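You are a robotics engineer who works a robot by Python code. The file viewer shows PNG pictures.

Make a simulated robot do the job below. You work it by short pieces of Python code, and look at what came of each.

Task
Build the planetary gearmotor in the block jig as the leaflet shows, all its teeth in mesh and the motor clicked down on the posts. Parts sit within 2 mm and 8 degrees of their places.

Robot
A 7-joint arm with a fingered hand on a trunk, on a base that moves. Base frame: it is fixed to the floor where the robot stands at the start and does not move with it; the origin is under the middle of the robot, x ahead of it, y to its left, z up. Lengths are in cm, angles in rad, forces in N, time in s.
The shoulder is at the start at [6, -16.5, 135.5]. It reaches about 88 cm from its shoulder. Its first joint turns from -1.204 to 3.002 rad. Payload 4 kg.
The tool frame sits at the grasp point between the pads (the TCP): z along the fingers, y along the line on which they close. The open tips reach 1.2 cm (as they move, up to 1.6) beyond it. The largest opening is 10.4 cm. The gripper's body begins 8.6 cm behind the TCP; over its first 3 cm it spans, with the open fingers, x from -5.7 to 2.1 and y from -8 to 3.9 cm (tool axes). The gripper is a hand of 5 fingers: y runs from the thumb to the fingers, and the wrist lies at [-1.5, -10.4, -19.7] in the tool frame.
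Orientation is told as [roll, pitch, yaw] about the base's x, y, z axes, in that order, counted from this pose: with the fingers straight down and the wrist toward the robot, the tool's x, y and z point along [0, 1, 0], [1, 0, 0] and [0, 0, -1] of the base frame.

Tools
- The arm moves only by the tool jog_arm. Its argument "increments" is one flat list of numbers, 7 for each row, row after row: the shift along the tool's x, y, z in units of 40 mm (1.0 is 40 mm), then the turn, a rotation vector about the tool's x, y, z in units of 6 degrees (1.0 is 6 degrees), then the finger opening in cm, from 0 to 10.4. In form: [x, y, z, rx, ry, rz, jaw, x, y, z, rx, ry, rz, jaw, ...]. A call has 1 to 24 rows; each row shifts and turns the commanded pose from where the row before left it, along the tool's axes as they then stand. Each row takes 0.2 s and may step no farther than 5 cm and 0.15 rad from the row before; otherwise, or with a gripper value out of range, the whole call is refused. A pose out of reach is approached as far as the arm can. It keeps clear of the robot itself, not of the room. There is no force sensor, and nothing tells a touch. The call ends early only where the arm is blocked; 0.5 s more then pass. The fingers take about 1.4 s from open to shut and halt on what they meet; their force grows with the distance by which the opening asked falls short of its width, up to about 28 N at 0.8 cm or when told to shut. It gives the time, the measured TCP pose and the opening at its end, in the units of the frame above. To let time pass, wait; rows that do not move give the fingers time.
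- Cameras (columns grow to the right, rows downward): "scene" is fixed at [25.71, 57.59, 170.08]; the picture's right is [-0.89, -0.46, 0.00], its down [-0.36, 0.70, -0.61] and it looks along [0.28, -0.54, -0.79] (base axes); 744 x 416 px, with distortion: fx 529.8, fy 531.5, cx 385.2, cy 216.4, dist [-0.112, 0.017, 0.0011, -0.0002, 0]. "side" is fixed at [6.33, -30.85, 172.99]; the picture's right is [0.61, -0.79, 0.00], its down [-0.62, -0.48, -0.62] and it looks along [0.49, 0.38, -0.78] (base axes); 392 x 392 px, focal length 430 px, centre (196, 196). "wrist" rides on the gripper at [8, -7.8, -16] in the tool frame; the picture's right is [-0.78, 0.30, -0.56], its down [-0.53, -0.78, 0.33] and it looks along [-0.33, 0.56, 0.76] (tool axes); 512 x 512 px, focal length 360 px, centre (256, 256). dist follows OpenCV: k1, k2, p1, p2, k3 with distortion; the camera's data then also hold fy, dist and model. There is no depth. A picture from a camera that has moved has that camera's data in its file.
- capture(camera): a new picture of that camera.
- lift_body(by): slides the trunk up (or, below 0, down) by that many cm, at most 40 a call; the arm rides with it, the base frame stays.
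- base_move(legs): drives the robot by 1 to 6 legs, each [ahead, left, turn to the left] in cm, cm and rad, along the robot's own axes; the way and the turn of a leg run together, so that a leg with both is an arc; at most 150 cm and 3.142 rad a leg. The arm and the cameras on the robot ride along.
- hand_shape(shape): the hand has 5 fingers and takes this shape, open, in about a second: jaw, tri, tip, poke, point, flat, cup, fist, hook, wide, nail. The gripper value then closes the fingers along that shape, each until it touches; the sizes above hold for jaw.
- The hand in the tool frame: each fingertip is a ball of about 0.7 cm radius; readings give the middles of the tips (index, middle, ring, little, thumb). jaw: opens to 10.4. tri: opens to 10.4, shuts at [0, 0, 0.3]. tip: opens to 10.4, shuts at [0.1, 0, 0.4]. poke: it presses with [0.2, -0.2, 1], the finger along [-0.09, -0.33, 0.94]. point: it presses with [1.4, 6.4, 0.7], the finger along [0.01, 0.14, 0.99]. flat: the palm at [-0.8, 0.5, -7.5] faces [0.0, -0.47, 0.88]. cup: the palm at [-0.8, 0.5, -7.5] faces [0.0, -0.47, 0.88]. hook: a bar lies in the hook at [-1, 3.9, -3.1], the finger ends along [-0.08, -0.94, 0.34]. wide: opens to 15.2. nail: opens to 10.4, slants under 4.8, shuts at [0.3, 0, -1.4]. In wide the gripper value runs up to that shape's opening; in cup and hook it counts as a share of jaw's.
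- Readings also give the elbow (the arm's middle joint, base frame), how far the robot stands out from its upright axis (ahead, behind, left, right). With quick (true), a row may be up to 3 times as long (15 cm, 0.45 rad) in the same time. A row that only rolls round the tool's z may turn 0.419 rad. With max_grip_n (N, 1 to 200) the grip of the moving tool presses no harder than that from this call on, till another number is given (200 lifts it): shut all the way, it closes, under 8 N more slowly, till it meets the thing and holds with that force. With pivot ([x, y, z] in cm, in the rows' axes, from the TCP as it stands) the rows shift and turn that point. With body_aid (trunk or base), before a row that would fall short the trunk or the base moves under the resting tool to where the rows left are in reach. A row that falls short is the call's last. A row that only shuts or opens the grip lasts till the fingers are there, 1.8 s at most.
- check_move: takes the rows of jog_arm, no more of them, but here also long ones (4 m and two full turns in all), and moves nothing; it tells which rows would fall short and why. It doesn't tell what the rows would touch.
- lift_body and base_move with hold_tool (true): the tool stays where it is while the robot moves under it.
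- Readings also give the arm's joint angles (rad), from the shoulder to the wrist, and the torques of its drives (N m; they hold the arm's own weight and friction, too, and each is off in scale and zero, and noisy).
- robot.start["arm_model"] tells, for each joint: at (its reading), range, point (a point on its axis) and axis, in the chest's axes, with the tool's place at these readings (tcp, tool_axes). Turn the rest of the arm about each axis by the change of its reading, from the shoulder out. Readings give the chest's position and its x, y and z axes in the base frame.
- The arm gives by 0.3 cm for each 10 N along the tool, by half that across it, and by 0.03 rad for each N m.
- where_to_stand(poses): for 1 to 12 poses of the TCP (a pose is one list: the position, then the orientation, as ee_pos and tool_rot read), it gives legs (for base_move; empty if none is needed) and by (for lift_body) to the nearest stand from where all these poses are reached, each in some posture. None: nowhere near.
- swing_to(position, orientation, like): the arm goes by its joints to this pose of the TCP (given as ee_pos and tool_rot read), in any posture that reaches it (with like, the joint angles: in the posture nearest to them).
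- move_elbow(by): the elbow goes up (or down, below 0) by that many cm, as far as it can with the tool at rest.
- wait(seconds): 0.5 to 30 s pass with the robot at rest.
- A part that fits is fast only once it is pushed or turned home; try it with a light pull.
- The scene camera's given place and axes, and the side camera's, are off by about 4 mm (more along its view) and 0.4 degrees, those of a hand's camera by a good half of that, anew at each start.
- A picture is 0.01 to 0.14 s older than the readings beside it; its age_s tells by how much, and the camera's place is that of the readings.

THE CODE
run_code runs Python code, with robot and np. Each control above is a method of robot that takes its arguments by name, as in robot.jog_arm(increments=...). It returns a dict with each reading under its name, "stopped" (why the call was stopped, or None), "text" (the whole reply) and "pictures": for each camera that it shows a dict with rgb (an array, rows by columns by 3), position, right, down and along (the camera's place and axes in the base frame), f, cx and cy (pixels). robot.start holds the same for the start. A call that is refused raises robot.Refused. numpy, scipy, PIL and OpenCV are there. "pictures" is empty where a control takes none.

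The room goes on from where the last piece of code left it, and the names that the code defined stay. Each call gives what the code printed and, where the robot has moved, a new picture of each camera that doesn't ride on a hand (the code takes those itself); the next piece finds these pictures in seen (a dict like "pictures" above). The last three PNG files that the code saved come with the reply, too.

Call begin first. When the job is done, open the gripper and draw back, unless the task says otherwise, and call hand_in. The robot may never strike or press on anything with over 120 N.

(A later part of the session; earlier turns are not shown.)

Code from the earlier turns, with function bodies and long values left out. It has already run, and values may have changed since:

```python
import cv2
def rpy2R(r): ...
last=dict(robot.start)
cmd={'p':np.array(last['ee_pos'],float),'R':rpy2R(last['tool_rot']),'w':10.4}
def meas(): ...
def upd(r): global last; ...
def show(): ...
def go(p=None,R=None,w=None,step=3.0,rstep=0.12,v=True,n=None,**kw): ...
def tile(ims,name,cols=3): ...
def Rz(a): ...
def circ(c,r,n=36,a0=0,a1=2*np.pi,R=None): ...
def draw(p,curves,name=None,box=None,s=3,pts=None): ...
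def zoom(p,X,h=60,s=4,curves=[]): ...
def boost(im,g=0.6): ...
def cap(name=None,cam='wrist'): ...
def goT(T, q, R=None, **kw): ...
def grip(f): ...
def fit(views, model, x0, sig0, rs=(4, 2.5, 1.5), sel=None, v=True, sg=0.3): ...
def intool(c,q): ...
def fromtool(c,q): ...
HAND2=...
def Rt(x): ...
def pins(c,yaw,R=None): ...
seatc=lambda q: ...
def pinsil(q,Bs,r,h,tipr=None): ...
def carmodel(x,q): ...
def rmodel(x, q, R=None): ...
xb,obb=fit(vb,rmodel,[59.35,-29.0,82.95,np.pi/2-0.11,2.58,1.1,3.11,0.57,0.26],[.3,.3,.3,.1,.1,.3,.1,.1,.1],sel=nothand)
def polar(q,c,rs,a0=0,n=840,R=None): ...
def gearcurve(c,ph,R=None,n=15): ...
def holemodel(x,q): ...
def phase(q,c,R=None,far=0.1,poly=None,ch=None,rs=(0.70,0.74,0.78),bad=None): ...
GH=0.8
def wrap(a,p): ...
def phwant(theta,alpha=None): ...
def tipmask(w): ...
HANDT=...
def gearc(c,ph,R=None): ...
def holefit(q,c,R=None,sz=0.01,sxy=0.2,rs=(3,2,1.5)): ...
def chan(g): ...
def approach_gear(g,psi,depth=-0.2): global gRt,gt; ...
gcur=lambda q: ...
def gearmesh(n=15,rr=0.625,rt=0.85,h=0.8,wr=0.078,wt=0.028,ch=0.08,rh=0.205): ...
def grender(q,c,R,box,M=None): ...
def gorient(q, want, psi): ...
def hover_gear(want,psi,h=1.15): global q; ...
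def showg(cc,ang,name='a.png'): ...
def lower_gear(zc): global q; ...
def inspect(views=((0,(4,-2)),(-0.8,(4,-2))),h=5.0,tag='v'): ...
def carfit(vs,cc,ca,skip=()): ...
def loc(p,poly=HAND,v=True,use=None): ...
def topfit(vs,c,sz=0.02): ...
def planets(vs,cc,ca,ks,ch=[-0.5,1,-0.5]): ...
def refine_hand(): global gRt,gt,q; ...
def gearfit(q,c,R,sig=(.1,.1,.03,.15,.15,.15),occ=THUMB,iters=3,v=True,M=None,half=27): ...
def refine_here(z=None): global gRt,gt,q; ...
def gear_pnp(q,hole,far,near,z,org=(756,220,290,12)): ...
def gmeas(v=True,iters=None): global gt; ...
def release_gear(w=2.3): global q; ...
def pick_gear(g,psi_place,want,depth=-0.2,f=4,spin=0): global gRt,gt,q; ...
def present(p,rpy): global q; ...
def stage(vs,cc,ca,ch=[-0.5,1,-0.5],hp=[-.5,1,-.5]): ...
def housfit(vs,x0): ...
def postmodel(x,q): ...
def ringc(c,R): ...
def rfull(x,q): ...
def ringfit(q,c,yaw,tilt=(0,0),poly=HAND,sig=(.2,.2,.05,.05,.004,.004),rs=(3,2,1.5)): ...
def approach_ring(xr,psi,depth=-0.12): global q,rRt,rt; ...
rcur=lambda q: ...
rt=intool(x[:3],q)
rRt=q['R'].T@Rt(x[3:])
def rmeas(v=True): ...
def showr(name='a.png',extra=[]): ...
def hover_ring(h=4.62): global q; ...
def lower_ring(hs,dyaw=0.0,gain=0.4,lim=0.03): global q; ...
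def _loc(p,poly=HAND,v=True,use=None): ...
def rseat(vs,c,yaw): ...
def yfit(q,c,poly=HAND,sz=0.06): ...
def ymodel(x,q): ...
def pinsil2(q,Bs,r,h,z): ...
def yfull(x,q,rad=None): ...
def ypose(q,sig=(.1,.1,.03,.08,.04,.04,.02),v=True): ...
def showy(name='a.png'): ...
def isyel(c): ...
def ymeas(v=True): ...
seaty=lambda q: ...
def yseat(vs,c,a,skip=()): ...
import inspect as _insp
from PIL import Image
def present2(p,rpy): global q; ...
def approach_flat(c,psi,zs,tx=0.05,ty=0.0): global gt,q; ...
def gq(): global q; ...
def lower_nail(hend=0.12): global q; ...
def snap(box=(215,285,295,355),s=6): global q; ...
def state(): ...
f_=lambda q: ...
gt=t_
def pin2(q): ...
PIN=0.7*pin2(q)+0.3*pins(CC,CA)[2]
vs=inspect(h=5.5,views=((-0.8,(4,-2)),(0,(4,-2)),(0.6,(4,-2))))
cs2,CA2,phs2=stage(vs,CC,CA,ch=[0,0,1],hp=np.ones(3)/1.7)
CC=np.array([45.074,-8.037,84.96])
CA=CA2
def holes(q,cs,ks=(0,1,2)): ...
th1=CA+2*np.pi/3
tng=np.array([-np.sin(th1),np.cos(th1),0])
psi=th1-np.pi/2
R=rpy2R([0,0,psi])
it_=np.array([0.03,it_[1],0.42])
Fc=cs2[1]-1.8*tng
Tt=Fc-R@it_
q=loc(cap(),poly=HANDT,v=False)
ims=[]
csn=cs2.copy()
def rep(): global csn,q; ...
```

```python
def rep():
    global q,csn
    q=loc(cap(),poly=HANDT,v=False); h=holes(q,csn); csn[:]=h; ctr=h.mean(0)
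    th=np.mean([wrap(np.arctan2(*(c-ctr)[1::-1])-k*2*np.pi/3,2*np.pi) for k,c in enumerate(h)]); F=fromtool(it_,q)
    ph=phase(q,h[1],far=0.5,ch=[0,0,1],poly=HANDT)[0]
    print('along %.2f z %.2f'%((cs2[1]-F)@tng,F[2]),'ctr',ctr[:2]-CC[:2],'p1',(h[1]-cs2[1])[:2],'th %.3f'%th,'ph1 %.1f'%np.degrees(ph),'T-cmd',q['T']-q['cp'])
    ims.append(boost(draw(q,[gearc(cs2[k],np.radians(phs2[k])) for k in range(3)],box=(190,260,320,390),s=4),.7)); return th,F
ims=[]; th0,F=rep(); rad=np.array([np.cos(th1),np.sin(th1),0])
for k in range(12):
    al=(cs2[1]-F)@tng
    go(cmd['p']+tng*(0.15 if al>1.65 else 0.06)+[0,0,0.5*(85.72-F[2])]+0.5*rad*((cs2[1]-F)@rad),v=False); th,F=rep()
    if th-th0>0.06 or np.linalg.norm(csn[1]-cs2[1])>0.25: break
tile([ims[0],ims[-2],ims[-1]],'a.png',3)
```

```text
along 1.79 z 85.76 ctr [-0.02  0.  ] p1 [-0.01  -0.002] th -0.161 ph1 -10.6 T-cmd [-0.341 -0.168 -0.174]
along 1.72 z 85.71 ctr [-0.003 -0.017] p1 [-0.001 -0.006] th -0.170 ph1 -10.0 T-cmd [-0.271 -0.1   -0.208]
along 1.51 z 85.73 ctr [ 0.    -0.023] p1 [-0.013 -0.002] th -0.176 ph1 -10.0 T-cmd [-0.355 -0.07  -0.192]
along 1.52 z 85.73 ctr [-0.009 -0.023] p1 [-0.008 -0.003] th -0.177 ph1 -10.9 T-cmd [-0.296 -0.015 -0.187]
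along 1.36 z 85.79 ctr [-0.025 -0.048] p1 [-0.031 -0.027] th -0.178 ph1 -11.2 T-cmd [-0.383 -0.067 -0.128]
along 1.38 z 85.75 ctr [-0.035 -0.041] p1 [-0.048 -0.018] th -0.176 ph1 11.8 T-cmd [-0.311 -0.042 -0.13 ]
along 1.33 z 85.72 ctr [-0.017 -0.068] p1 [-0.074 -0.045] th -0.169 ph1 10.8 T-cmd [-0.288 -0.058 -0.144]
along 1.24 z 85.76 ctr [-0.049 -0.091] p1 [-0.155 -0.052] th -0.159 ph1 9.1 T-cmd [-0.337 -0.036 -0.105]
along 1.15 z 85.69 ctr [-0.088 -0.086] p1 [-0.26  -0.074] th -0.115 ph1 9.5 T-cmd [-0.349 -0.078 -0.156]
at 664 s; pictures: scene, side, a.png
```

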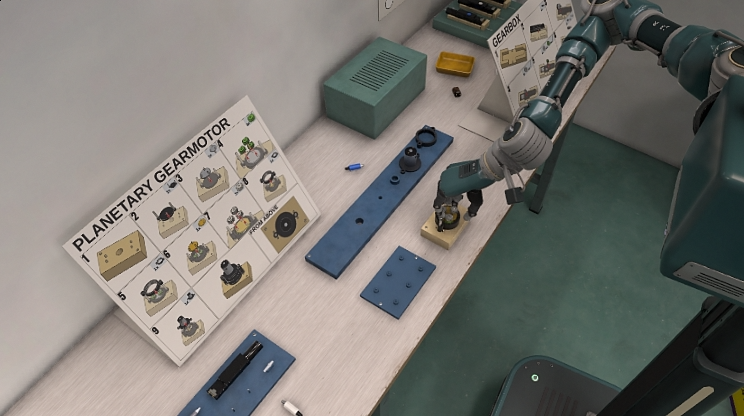

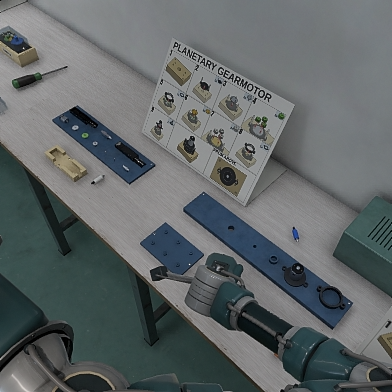

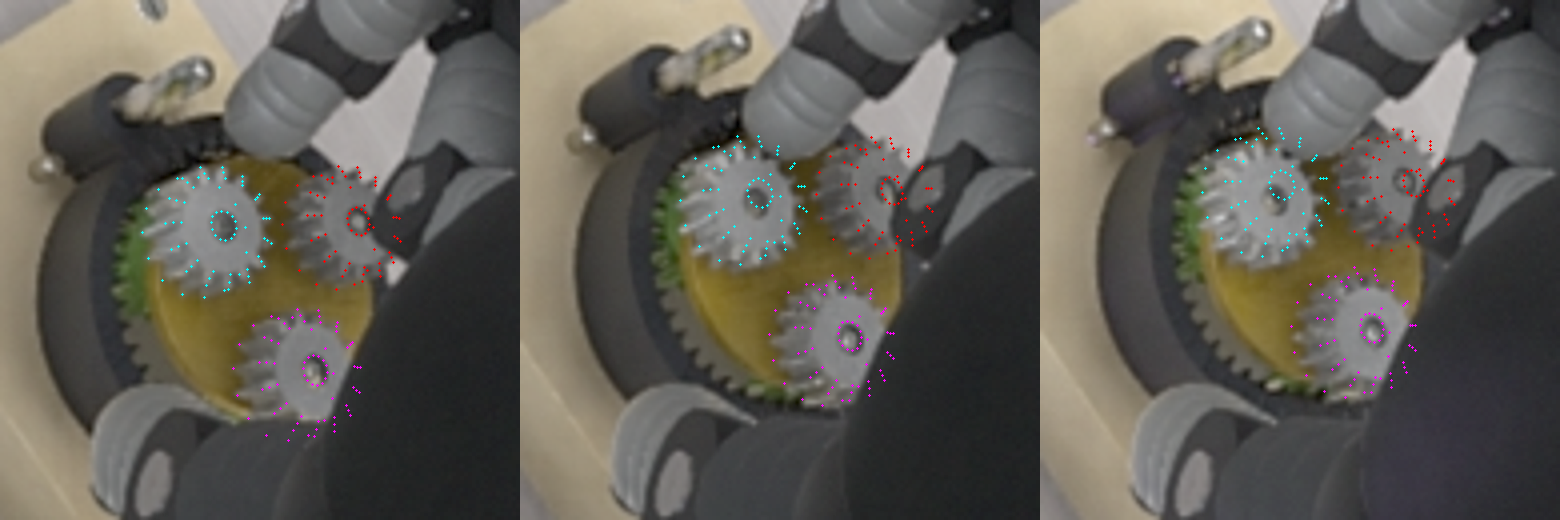

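```python
go(cmd['p']-0.5*tng,step=0.25,v=False); go(cmd['p']+[0,0,1.2],step=0.4,v=False); go([cmd['p'][0],cmd['p'][1],89.3],step=1,v=False)
vs=inspect(h=5.5,views=((0.6,(4,-2)),(0,(4,-2)),(-0.8,(4,-2))))
cs3,CA3,phs3=stage(vs,CC+[-0.07,-0.03,0],-0.09,ch=[0,0,1],hp=np.ones(3)/1.7); print('mismatch',wrap(phs3-phwant(CA3),24))
tile([boost(zoom(v,CC,h=63,s=4,curves=[gearc(cs3[k],np.radians(phs3[k])) for k in range(3)]),.8) for v in vs],'a.png',3)
```

```text
centres [[46.325 -8.124 85.699]
 [44.361 -6.849 85.704]
 [44.225 -9.166 85.708]] ctr [44.97  -8.047 85.703] radii [1.357 1.344 1.345] angle -0.058 phases [-5.9 10.  -9.8] want -10.6
mismatch [ 4.685 -3.395  0.76 ]
at 671 s; pictures: scene, side, a.png
```

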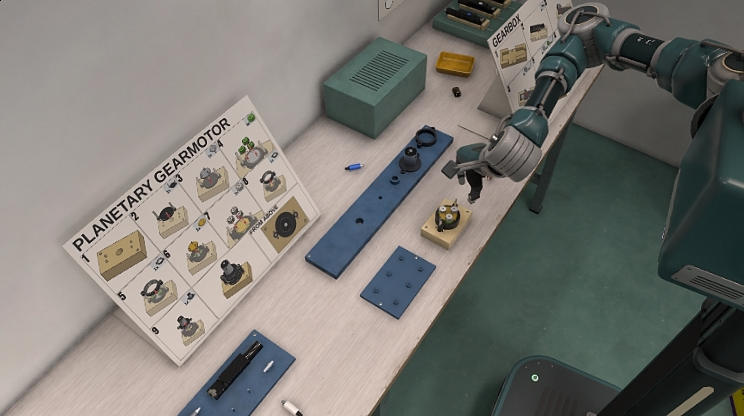

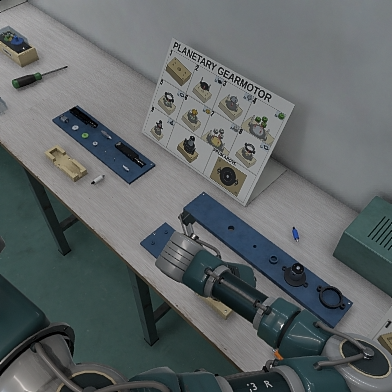

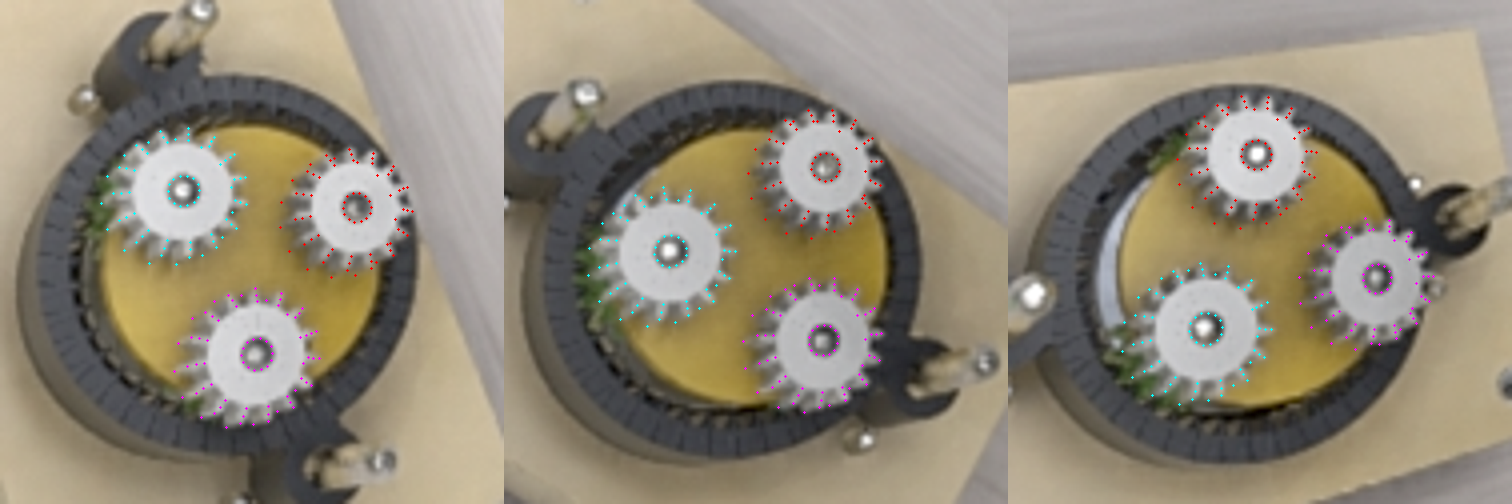

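```python
go([52,-12,92],[0,0,-0.5],v=False)
r=robot.hand_shape(shape='tri'); upd(r); cmd['w']=10.4; go(w=6.4,v=False)
go([58,-23,93],v=False); print(last['elbow'],last['joint_angles'] if 'joint_angles' in last else last.keys())
def clear():
    T,Rm=meas(); W=T+Rm@[-1.5,-10.4,-19.7]; E=np.array(last['elbow']); A=np.array([35.9,-36.5,80]); B=np.array([50.4,-38,106.3]); Cc=B+[0,-45,0]
    arm=np.vstack([W+(E-W)*t for t in np.linspace(0,1,30)]+[T+(W-T)*t for t in np.linspace(0,1,20)]); st=np.vstack([A+(B-A)*t for t in np.linspace(0,1,40)]+[B+(Cc-B)*t for t in np.linspace(0,1,40)])
    d=np.linalg.norm(arm[:,None]-st[None],axis=2); i,j=np.unravel_index(d.argmin(),d.shape); print('wrist',W,'elbow',E,'min dist %.1f'%d.min(),arm[i],st[j]); return d.min()
clear()
go([59.5,-28.9,92],v=False); clear()
q=loc(cap(),v=True); Image.fromarray(boost(draw(q,[ringc(xb[:3],Rz(xb[3]))],s=2.5),.8)).save('a.png')
```

```text
[27.51, -42.63, 120.46] dict_keys(['stopped', 'text', 'time_s', 'ee_pos', 'tool_rot', 'width', 'shape', 'fingertips', 'joint angles', 'joint torques', 'elbow', "joints allow a turn about the tool's z of", 'trunk travel left (down, up)', 'robot x, y, heading', 'stands out', 'chest position', 'chest axes'])
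wrist [ 47.744 -19.203 112.485] elbow [ 27.51 -42.63 120.46] min dist 17.0 [ 40.767 -27.281 115.235] [ 50.4 -38.  106.3]
wrist [ 49.287 -25.205 111.596] elbow [ 25.03 -44.42 120.76] min dist 11.8 [ 52.909 -26.596 104.344] [ 50.028 -37.962 105.626]
loc n 55 T [ 59.068 -28.925  91.812] rpy [-0.005 -0.002 -0.5  ] T-cmd [-0.432 -0.025 -0.188] sd [0.044 0.048 0.025]
at 677 s; pictures: scene, side, a.png
```

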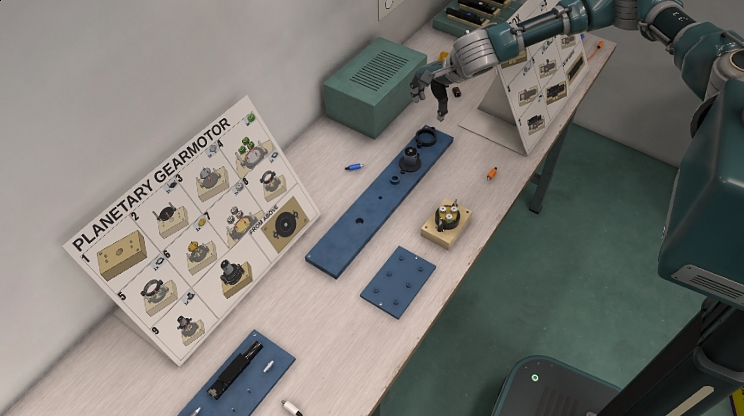

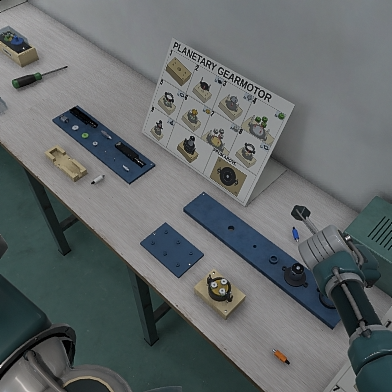

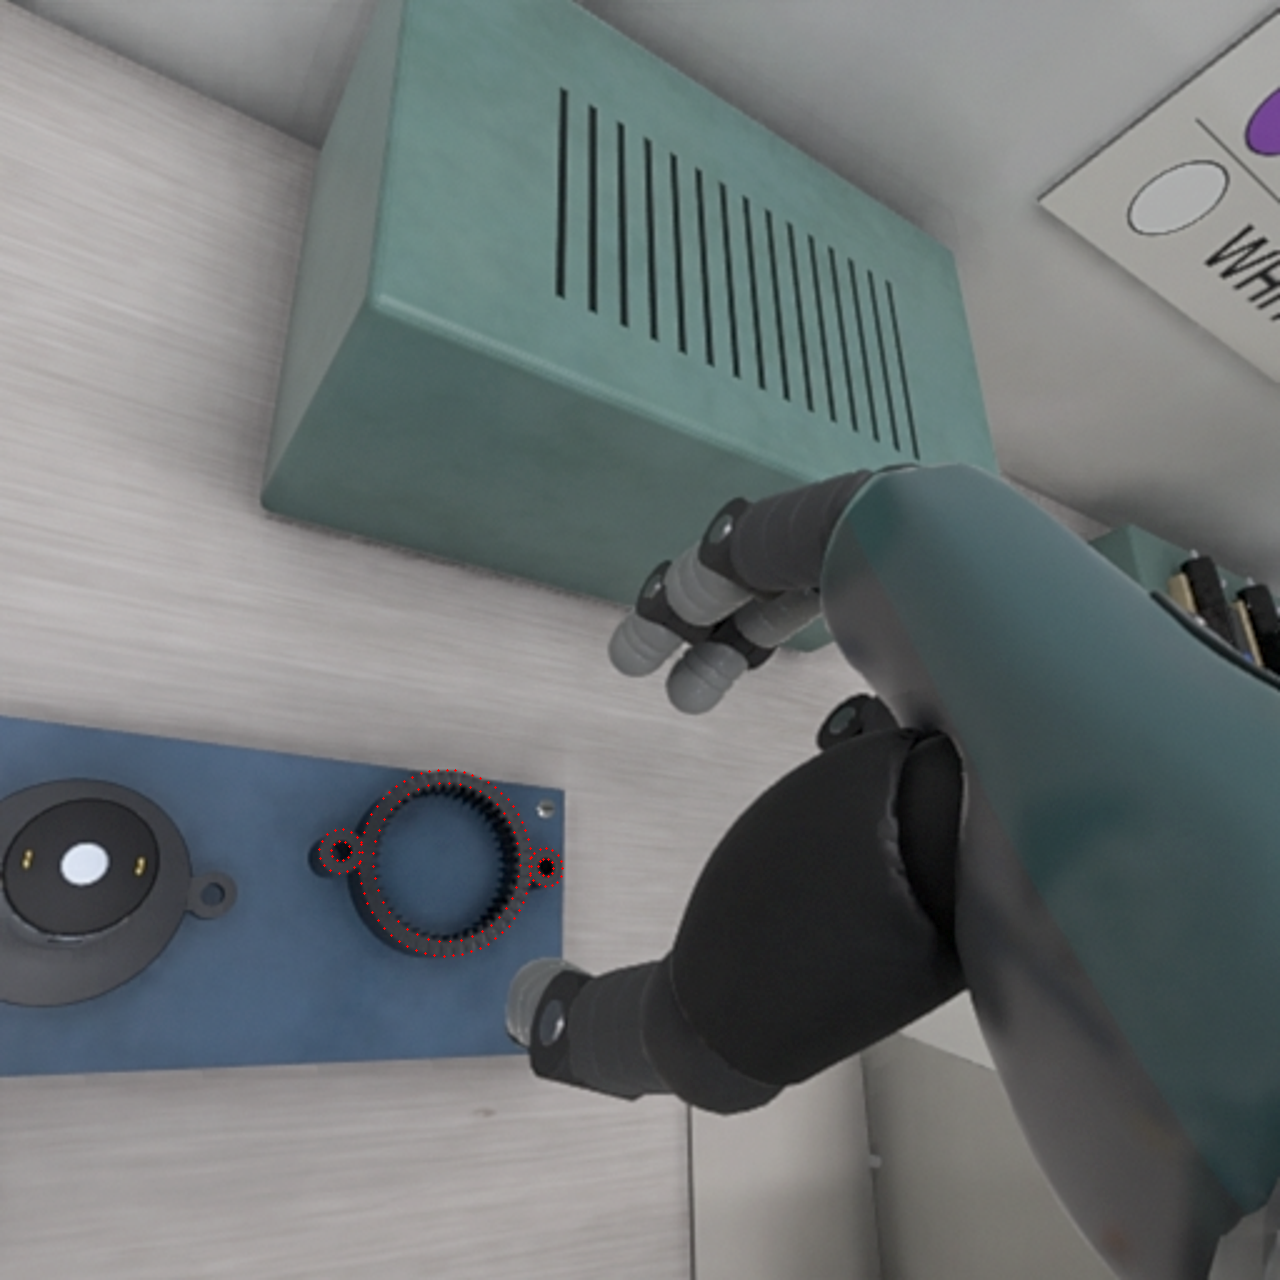

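```python
go([59.7,-28.9,87],step=1.5,v=False); d=clear(); show()
assert d>8.5
src=_insp.getsource(approach_ring).replace("go(c+[0.1,0.05,7],R,w=6.4,v=False); go(c+[0.1,0.05,2.4],step=1.5,v=False)","go(c+[0.3,0.05,2.4],R,step=1.0,v=False); clear()"); exec(src)
approach_ring(xb,-0.5,depth=-0.12); clear(); print(last['fingertips'])
Image.fromarray(boost(draw(q,[ringc(fromtool(rt,q),q['R']@rRt)],box=(130,200,370,440),s=4),.6)).save('a.png')
```

```text
wrist [ 49.277 -25.285 106.536] elbow [ 25.71 -43.59 118.93] min dist 11.1 [ 44.401 -29.072 109.101] [ 50.028 -37.962 105.626]
t 678.1 pos [59.11, -29.06, 86.85] rot [-0.005, -0.002, -0.5] w 6.29 stop None | cmd [ 59.7 -28.9  87. ] [ 0.   0.  -0.5]
wrist [ 49.287 -25.335 104.856] elbow [ 26.11 -42.74 118.45] min dist 10.7 [ 44.491 -28.936 107.669] [ 49.285 -37.885 104.277]
err [-0.097 -0.145  0.196] seen [ 0.014  0.045 -0.01  -0.001] 48 [-0.004 -0.001 -0.5  ] [-0.423 -0.115 -0.117]
err [-0.08  -0.011  0.043] seen [ 0.01  -0.01  -0.013 -0.001] 45 [-0.005 -0.001 -0.5  ] [-0.423 -0.11  -0.126]
err [ 0.044 -0.     0.053] seen [ 0.015  0.078  0.    -0.001] 46 [-0.003 -0.002 -0.5  ] [-0.451 -0.076 -0.071]
err [ 0.036  0.09  -0.021] seen [ 0.002 -0.013  0.    -0.001] 43 [-0.004 -0.002 -0.5  ] [-0.553 -0.147 -0.105]
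err [-0.051  0.003 -0.011] seen [ 0.009 -0.001 -0.004  0.   ] 44 [-0.004 -0.001 -0.5  ] [-0.502 -0.091 -0.115]
wrist [ 49.707 -25.235 102.546] elbow [ 26.66 -42.38 116.87] min dist 10.0 [ 44.144 -29.373 106.004] [ 48.541 -37.808 102.928]
[[0.84, 3.91, 0.45], [-0.91, 3.88, 0.38], [-2.46, -0.75, -5.6], [-3.76, -0.74, -6.18], [-0.04, -4.03, 0.3]]
at 683 s; pictures: scene, side, a.png
```

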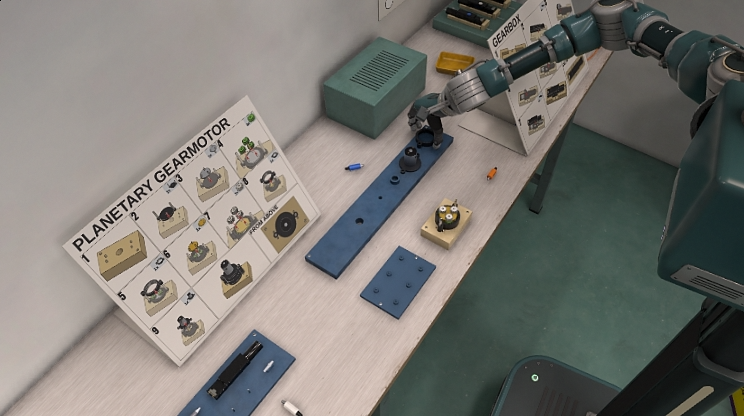

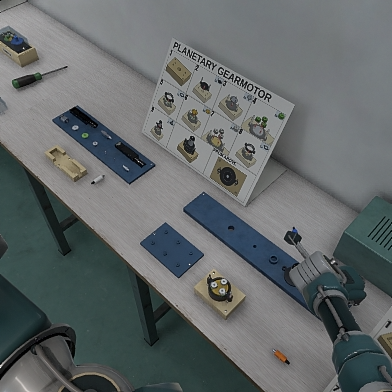

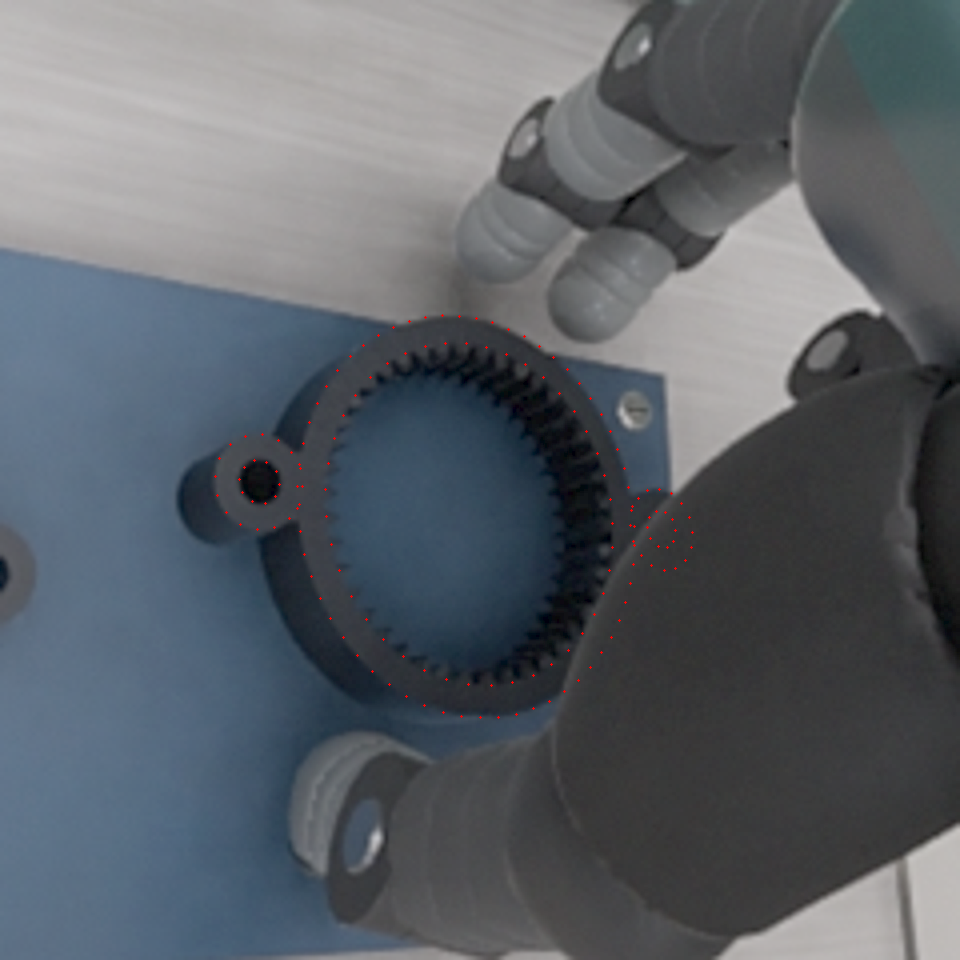

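```python
go(w=5.4,v=False,max_grip_n=6); grip(6); upd(robot.wait(seconds=0.5))
q=loc(cap(),poly=HAND2,v=False); x,ob=ringfit(q,fromtool(rt,q),xb[3],poly=HAND2,sig=(.15,.15,.03,.05,.02,.02)); print('after grip',x,intool(x[:3],q),last['width'])
rt=intool(x[:3],q); rRt=q['R'].T@Rt(x[3:])
go(cmd['p']+[0,0,0.6],step=0.2,v=False); go(cmd['p']+[0,0,2],step=0.6,v=False); print(last['width'],last['fingertips'])
assert last['width']>4.3
go([cmd['p'][0]-1,cmd['p'][1]+1,90.5],step=1.5,v=False); go([53,-18,90.5],step=2,v=False); go([47,-17,89.6],step=2,v=False); clear()
upd(robot.wait(seconds=0.5)); q=loc(cap(),poly=HAND2,v=True); c=fromtool(rt,q); R=q['R']@rRt; yaw=np.arctan2(R[1,0],R[0,0])
x,ob=ringfit(q,c,yaw,poly=HAND2,sig=(.15,.15,.04,.05,.04,.04)); print(x,intool(x[:3],q),len(ob[0][0]),last['width'])
Image.fromarray(boost(draw(q,[ringc(x[:3],Rt(x[3:]))],box=(130,200,370,440),s=5,pts=ob[0][1]),.6)).save('a.png')
```

```text
grip 6 w 4.58 [[0.81, 3.04, 0.44], [-0.89, 3.07, 0.4], [-2.56, -0.78, -6.02], [-3.63, -0.69, -6.59], [-0.01, -3.11, 0.37]] None
after grip [ 59.558 -28.959  83.007   1.439   0.003   0.006] [-0.043  0.096 -0.128] 4.58
4.58 [[0.81, 3.04, 0.44], [-0.89, 3.07, 0.4], [-2.48, -0.51, -6.43], [-3.71, -0.53, -7.16], [-0.01, -3.11, 0.37]]
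wrist [ 36.794 -13.434 109.204] elbow [ 26.54 -42.3  117.51] min dist 20.7 [ 46.58 -16.97  89.45] [ 41.849 -37.115  90.79 ]
loc n 140 T [ 46.531 -16.982  89.568] rpy [ 0.003  0.006 -0.501] T-cmd [-0.469  0.018 -0.032] sd [0.021 0.021 0.017]
[ 46.603 -17.09   89.631   1.435  -0.007   0.022] [-0.06   0.115 -0.064] 40 4.58
at 692 s; pictures: scene, side, a.png
```

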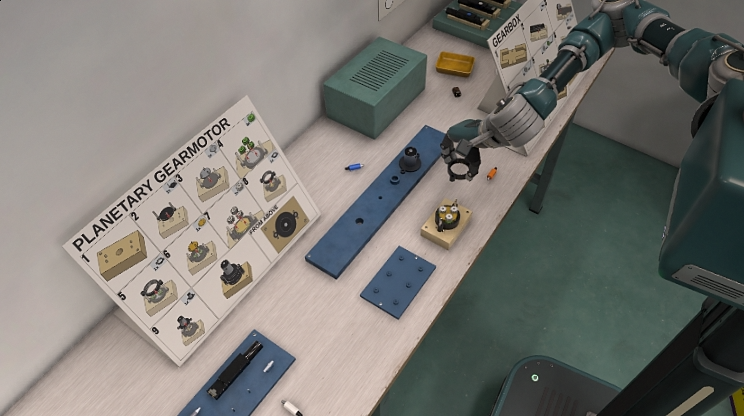

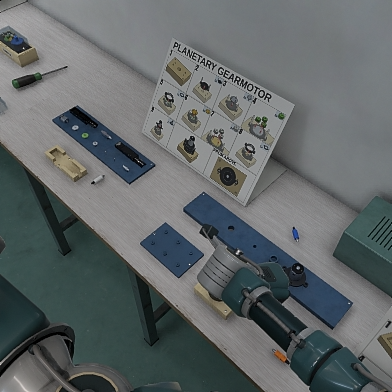

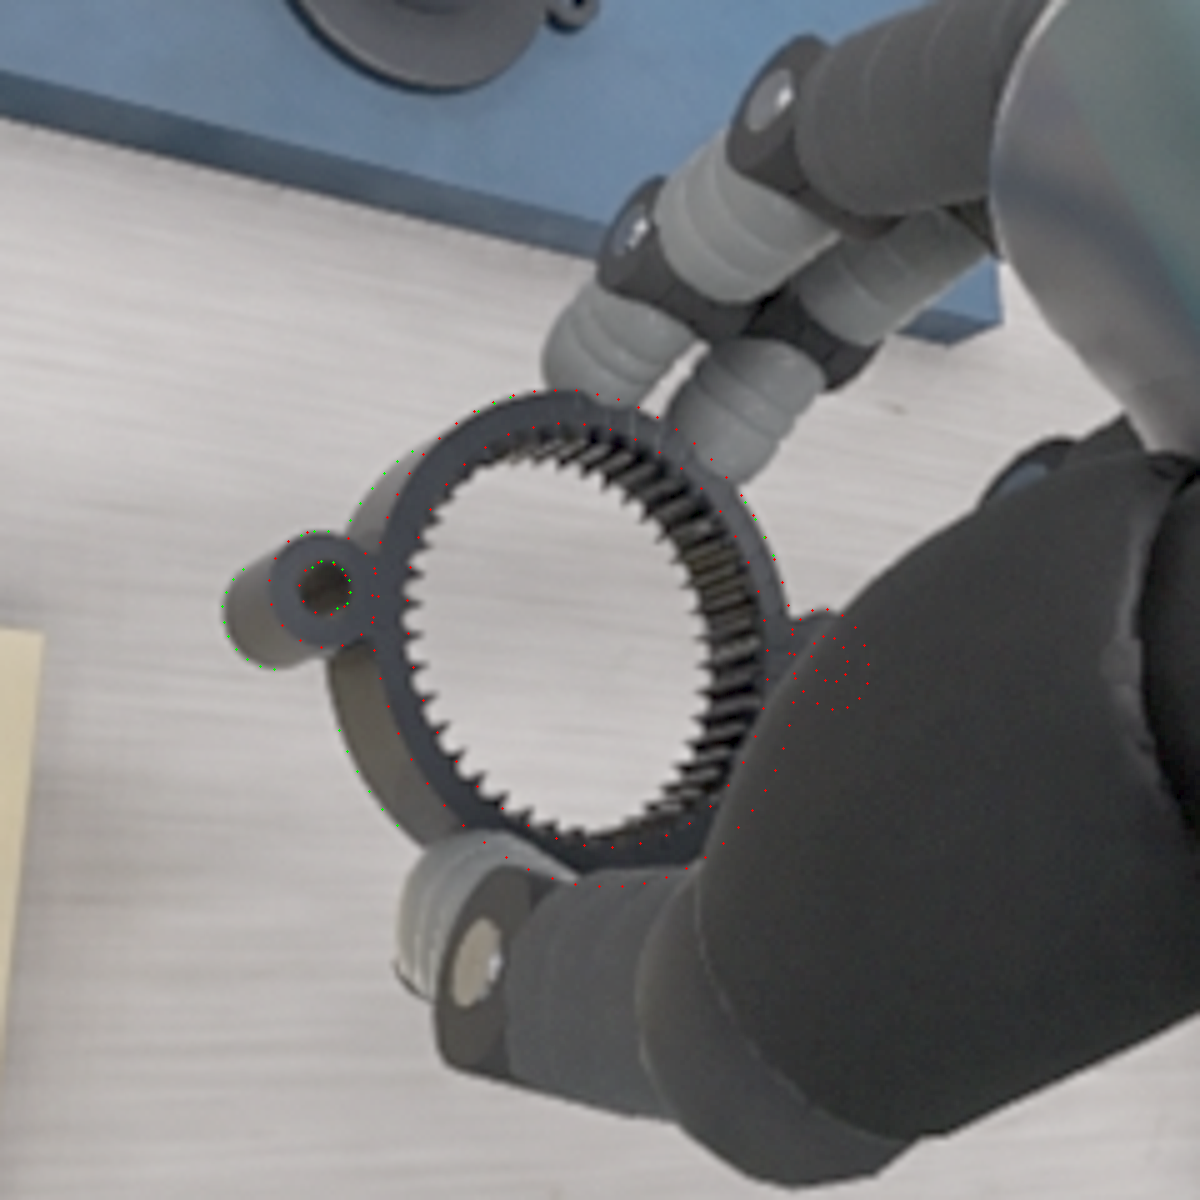

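```python
rt=intool(x[:3],q); xx=x[3:].copy(); xx[1:]*=0.8; rRt=q['R'].T@Rt(xx)
exec(_insp.getsource(hover_ring).replace("off=np.array([-0.1,-0.05,-0.1])","off=np.array([-0.4,-0.02,-0.1])"))
hover_ring(); showr()
```

```text
off [-0.104  0.093  5.144] yaw 0.001 | seen [-0.127  0.051  5.141] yaw 0.023 tilt [ 0.042 -0.007] 29 T-cmd [-0.505  0.073 -0.076] w 4.55
off [-0.041 -0.066  4.649] yaw 0.001 | seen [-0.05  -0.053  4.648] yaw 0.006 tilt [ 0.041 -0.006] 27 T-cmd [-0.546  0.006 -0.047] w 4.54
off [0.037 0.011 4.546] yaw -0.008 | seen [0.028 0.021 4.54 ] yaw -0.006 tilt [ 0.04  -0.008] 31 T-cmd [-0.501  0.039 -0.129] w 4.54
at 696 s; pictures: scene, side, a.png
```

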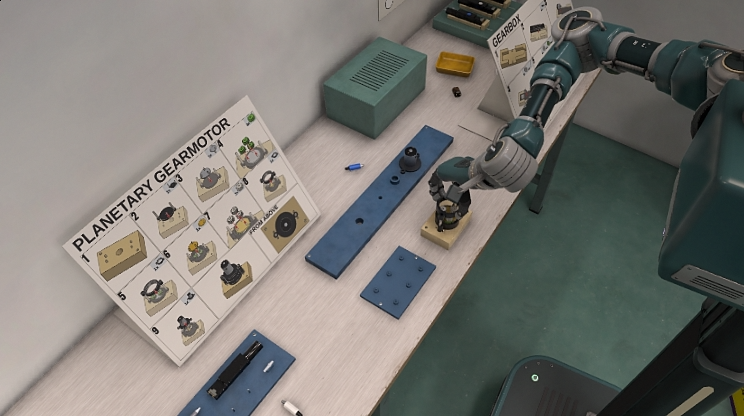

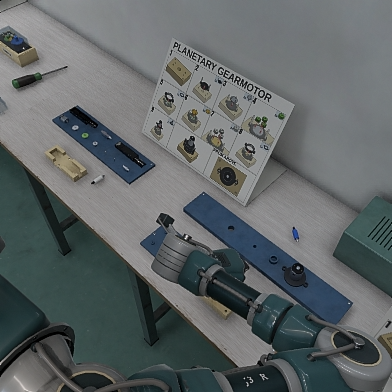

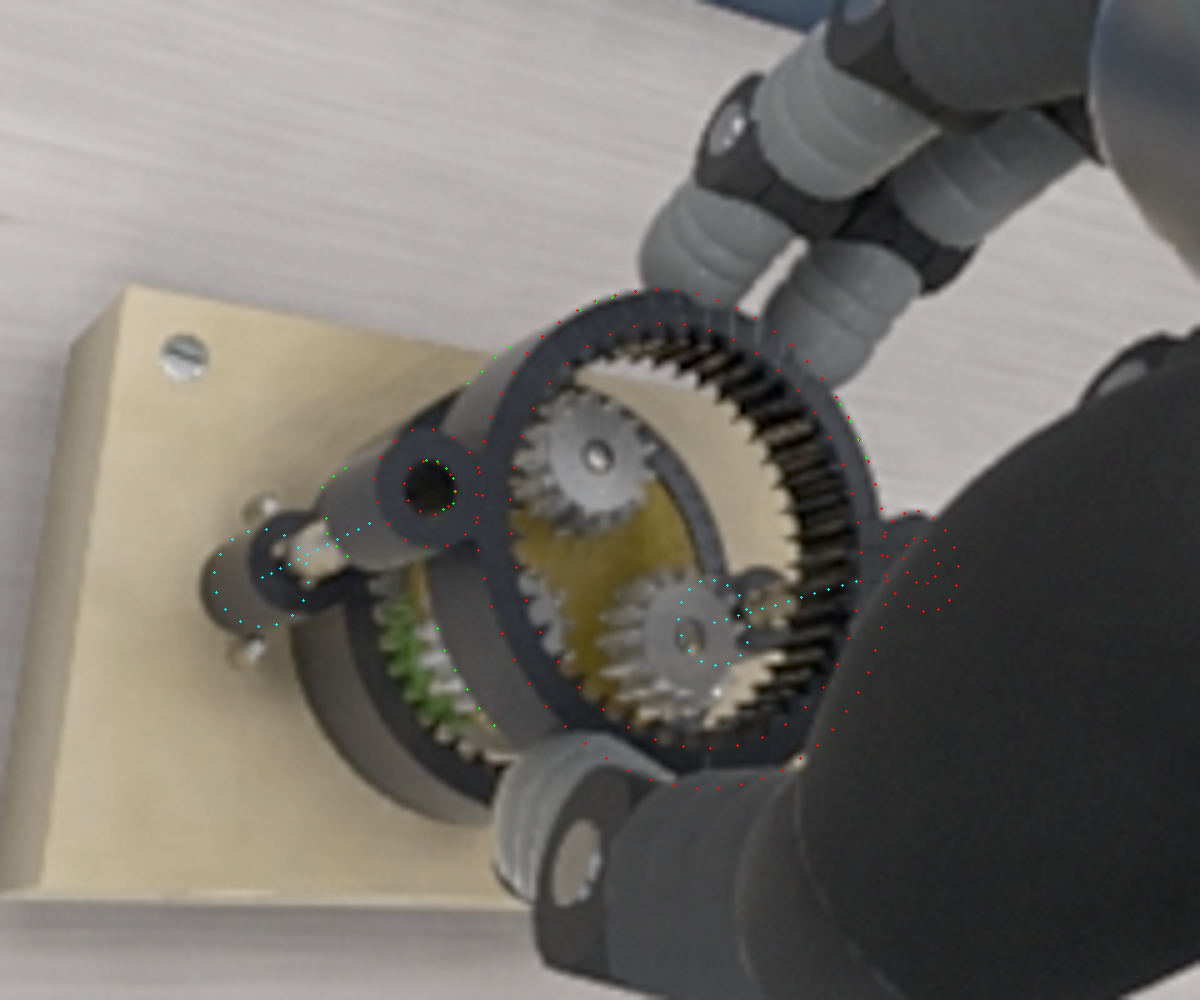

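```python
p_h=cmd['p'].copy(); go(p_h+[0,0,1.5],step=0.7,v=False); go(p_h+[1.5,-9,1.5],step=2,v=False)
for k in range(3):
    upd(robot.wait(seconds=1.0)); q=loc(cap(),poly=HAND2,v=False); c=fromtool(rt,q); R=q['R']@rRt; yaw=np.arctan2(R[1,0],R[0,0])
    x,ob=ringfit(q,c,yaw,poly=HAND2,sig=(.15,.15,.04,.05,.04,.04)); print(x,intool(x[:3],q),len(ob[0][0]),last['width'],'expected tilt',-R[1,2],R[0,2],'yaw',yaw)
Image.fromarray(boost(draw(q,[ringc(x[:3],Rt(x[3:]))],box=(130,200,370,440),s=5,pts=ob[0][1]),.6)).save('a.png')
```

```text
[ 46.539 -17.042  89.448   1.465   0.041  -0.017] [-0.06   0.106 -0.04 ] 38 4.55 expected tilt -0.0021979319363757284 0.0019362797198665984 yaw 1.459387447281865
[ 46.54  -17.041  89.453   1.465   0.042  -0.017] [-0.059  0.105 -0.043] 38 4.55 expected tilt -0.0021784034904887865 0.0020215248369361803 yaw 1.4594152532902032
[ 46.539 -17.046  89.448   1.465   0.042  -0.017] [-0.059  0.106 -0.041] 38 4.55 expected tilt -0.002161219998350358 0.0018307291130840275 yaw 1.4593335254137905
at 702 s; pictures: scene, side, a.png
```

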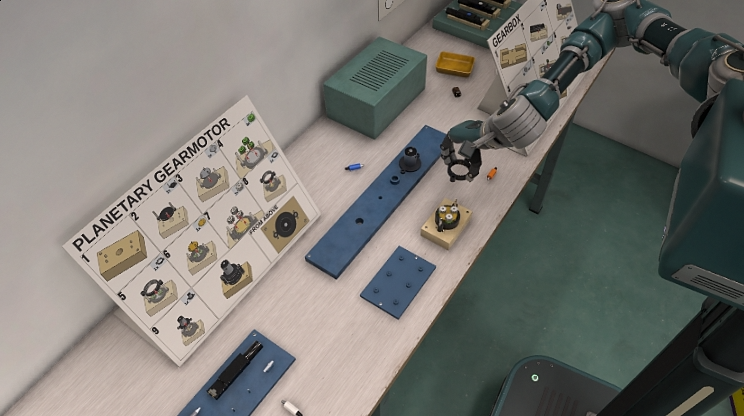

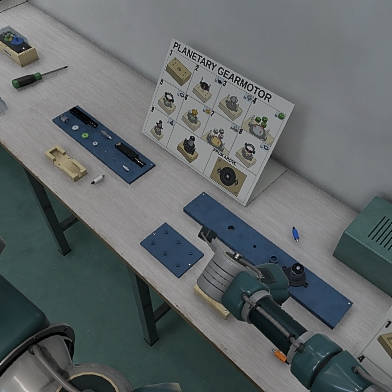

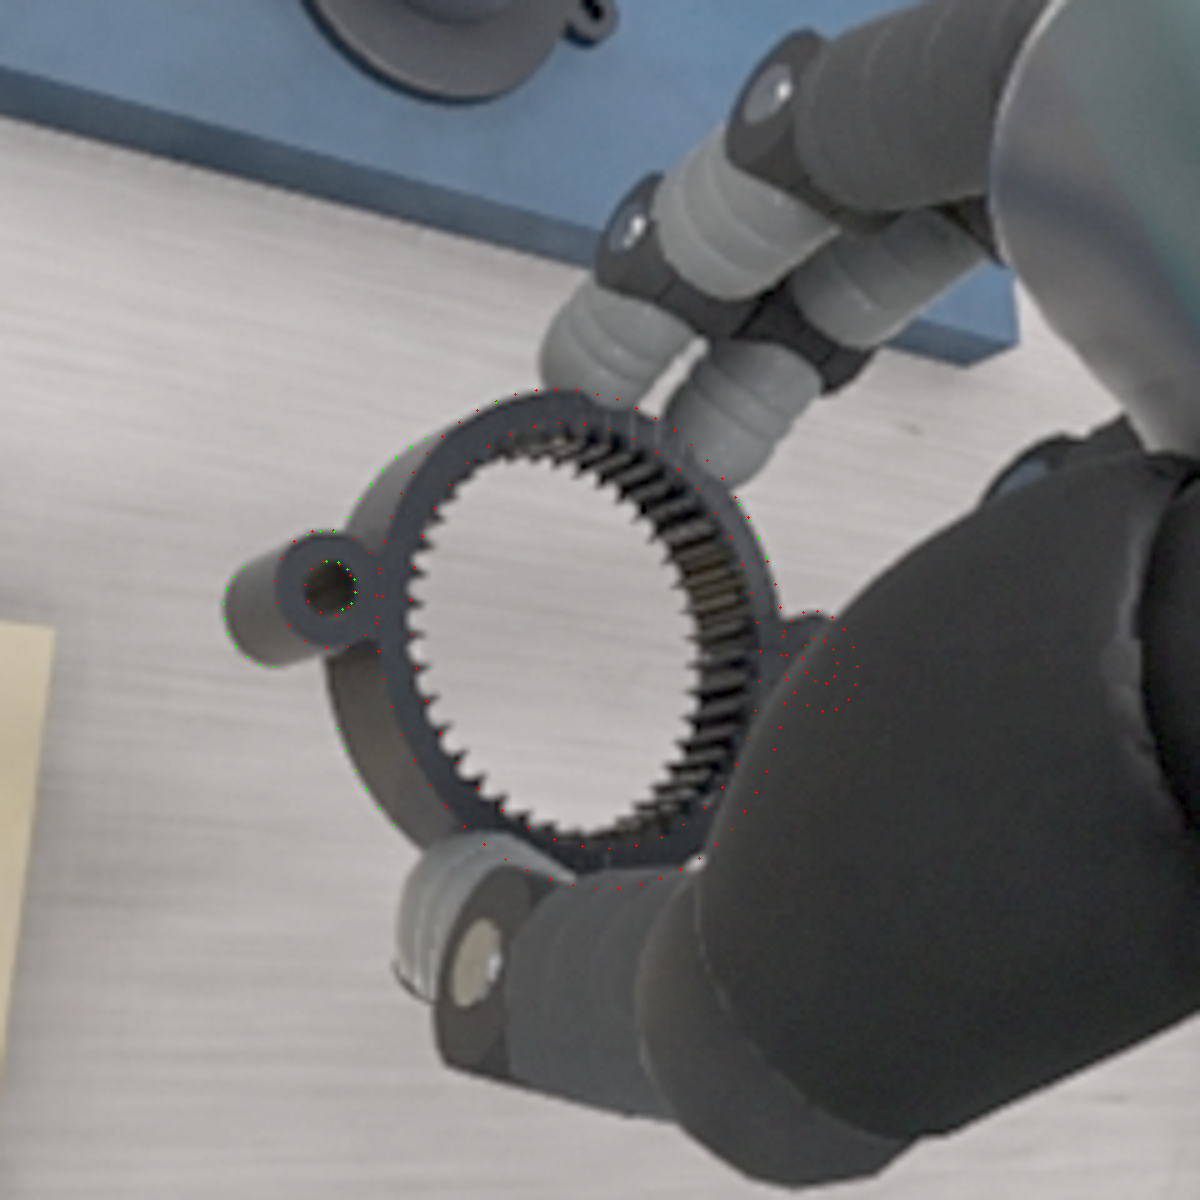

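```python
rt=intool(x[:3],q); rRt=q['R'].T@Rt(x[3:])
hover_ring(); showr()
```

```text
off [-0.103  0.019  5.146] yaw -0.002 | seen [-0.105  0.027  5.149] yaw -0.004 tilt [ 0.001 -0.001] 27 T-cmd [-0.502 -0.001 -0.074] w 4.55
off [ 0.035 -0.     4.559] yaw -0.002 | seen [0.035 0.003 4.56 ] yaw -0.004 tilt [0.001 0.003] 25 T-cmd [-0.467 -0.001 -0.135] w 4.55
at 706 s; pictures: scene, side, a.png
```

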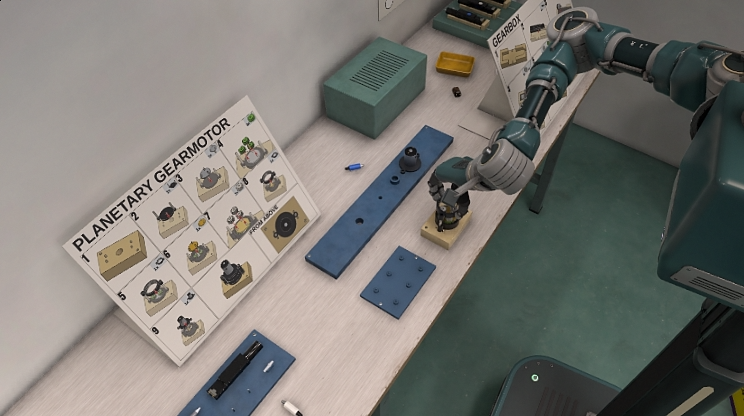

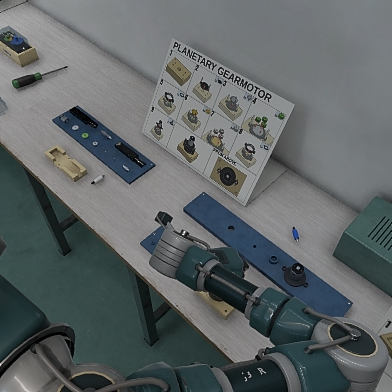

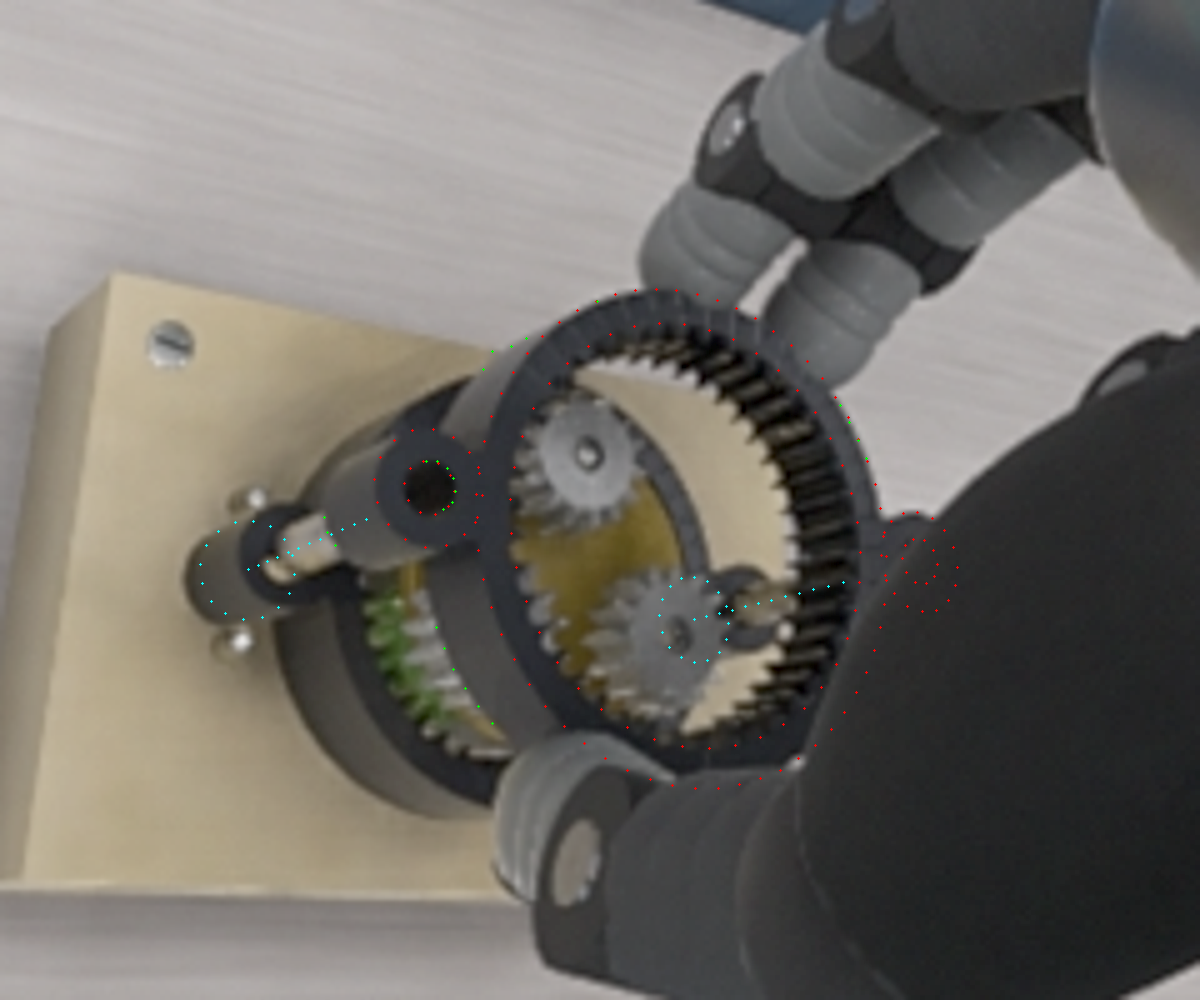

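```python
print(lower_ring([4.4,4.2,4.0,3.8,3.6],lim=0.0)); showr()
```

```text
off [ 0.069 -0.004  4.404] yaw -0.002 | seen [0.067 0.051 4.411] yaw -0.017 tilt [-0.011 -0.005] 26 T-cmd [-0.419 -0.004 -0.13 ] w 4.62
off [ 0.016 -0.063  4.3  ] yaw 0.007 | seen [0.001 0.025 4.338] yaw -0.010 tilt [-0.007 -0.007] 27 T-cmd [-0.446 -0.055 -0.026] w 4.67
off [-0.054 -0.064  3.947] yaw 0.016 | seen [-0.044 -0.046  3.948] yaw 0.004 tilt [-0.031  0.001] 24 T-cmd [-0.513 -0.064 -0.061] w 4.45
off [ 0.027 -0.089  3.771] yaw 0.016 | seen [ 0.015 -0.066  3.777] yaw -0.002 tilt [-0.036 -0.002] 24 T-cmd [-0.452 -0.111 -0.089] w 4.45
resistance
False
at 708 s; pictures: scene, side, a.png
```

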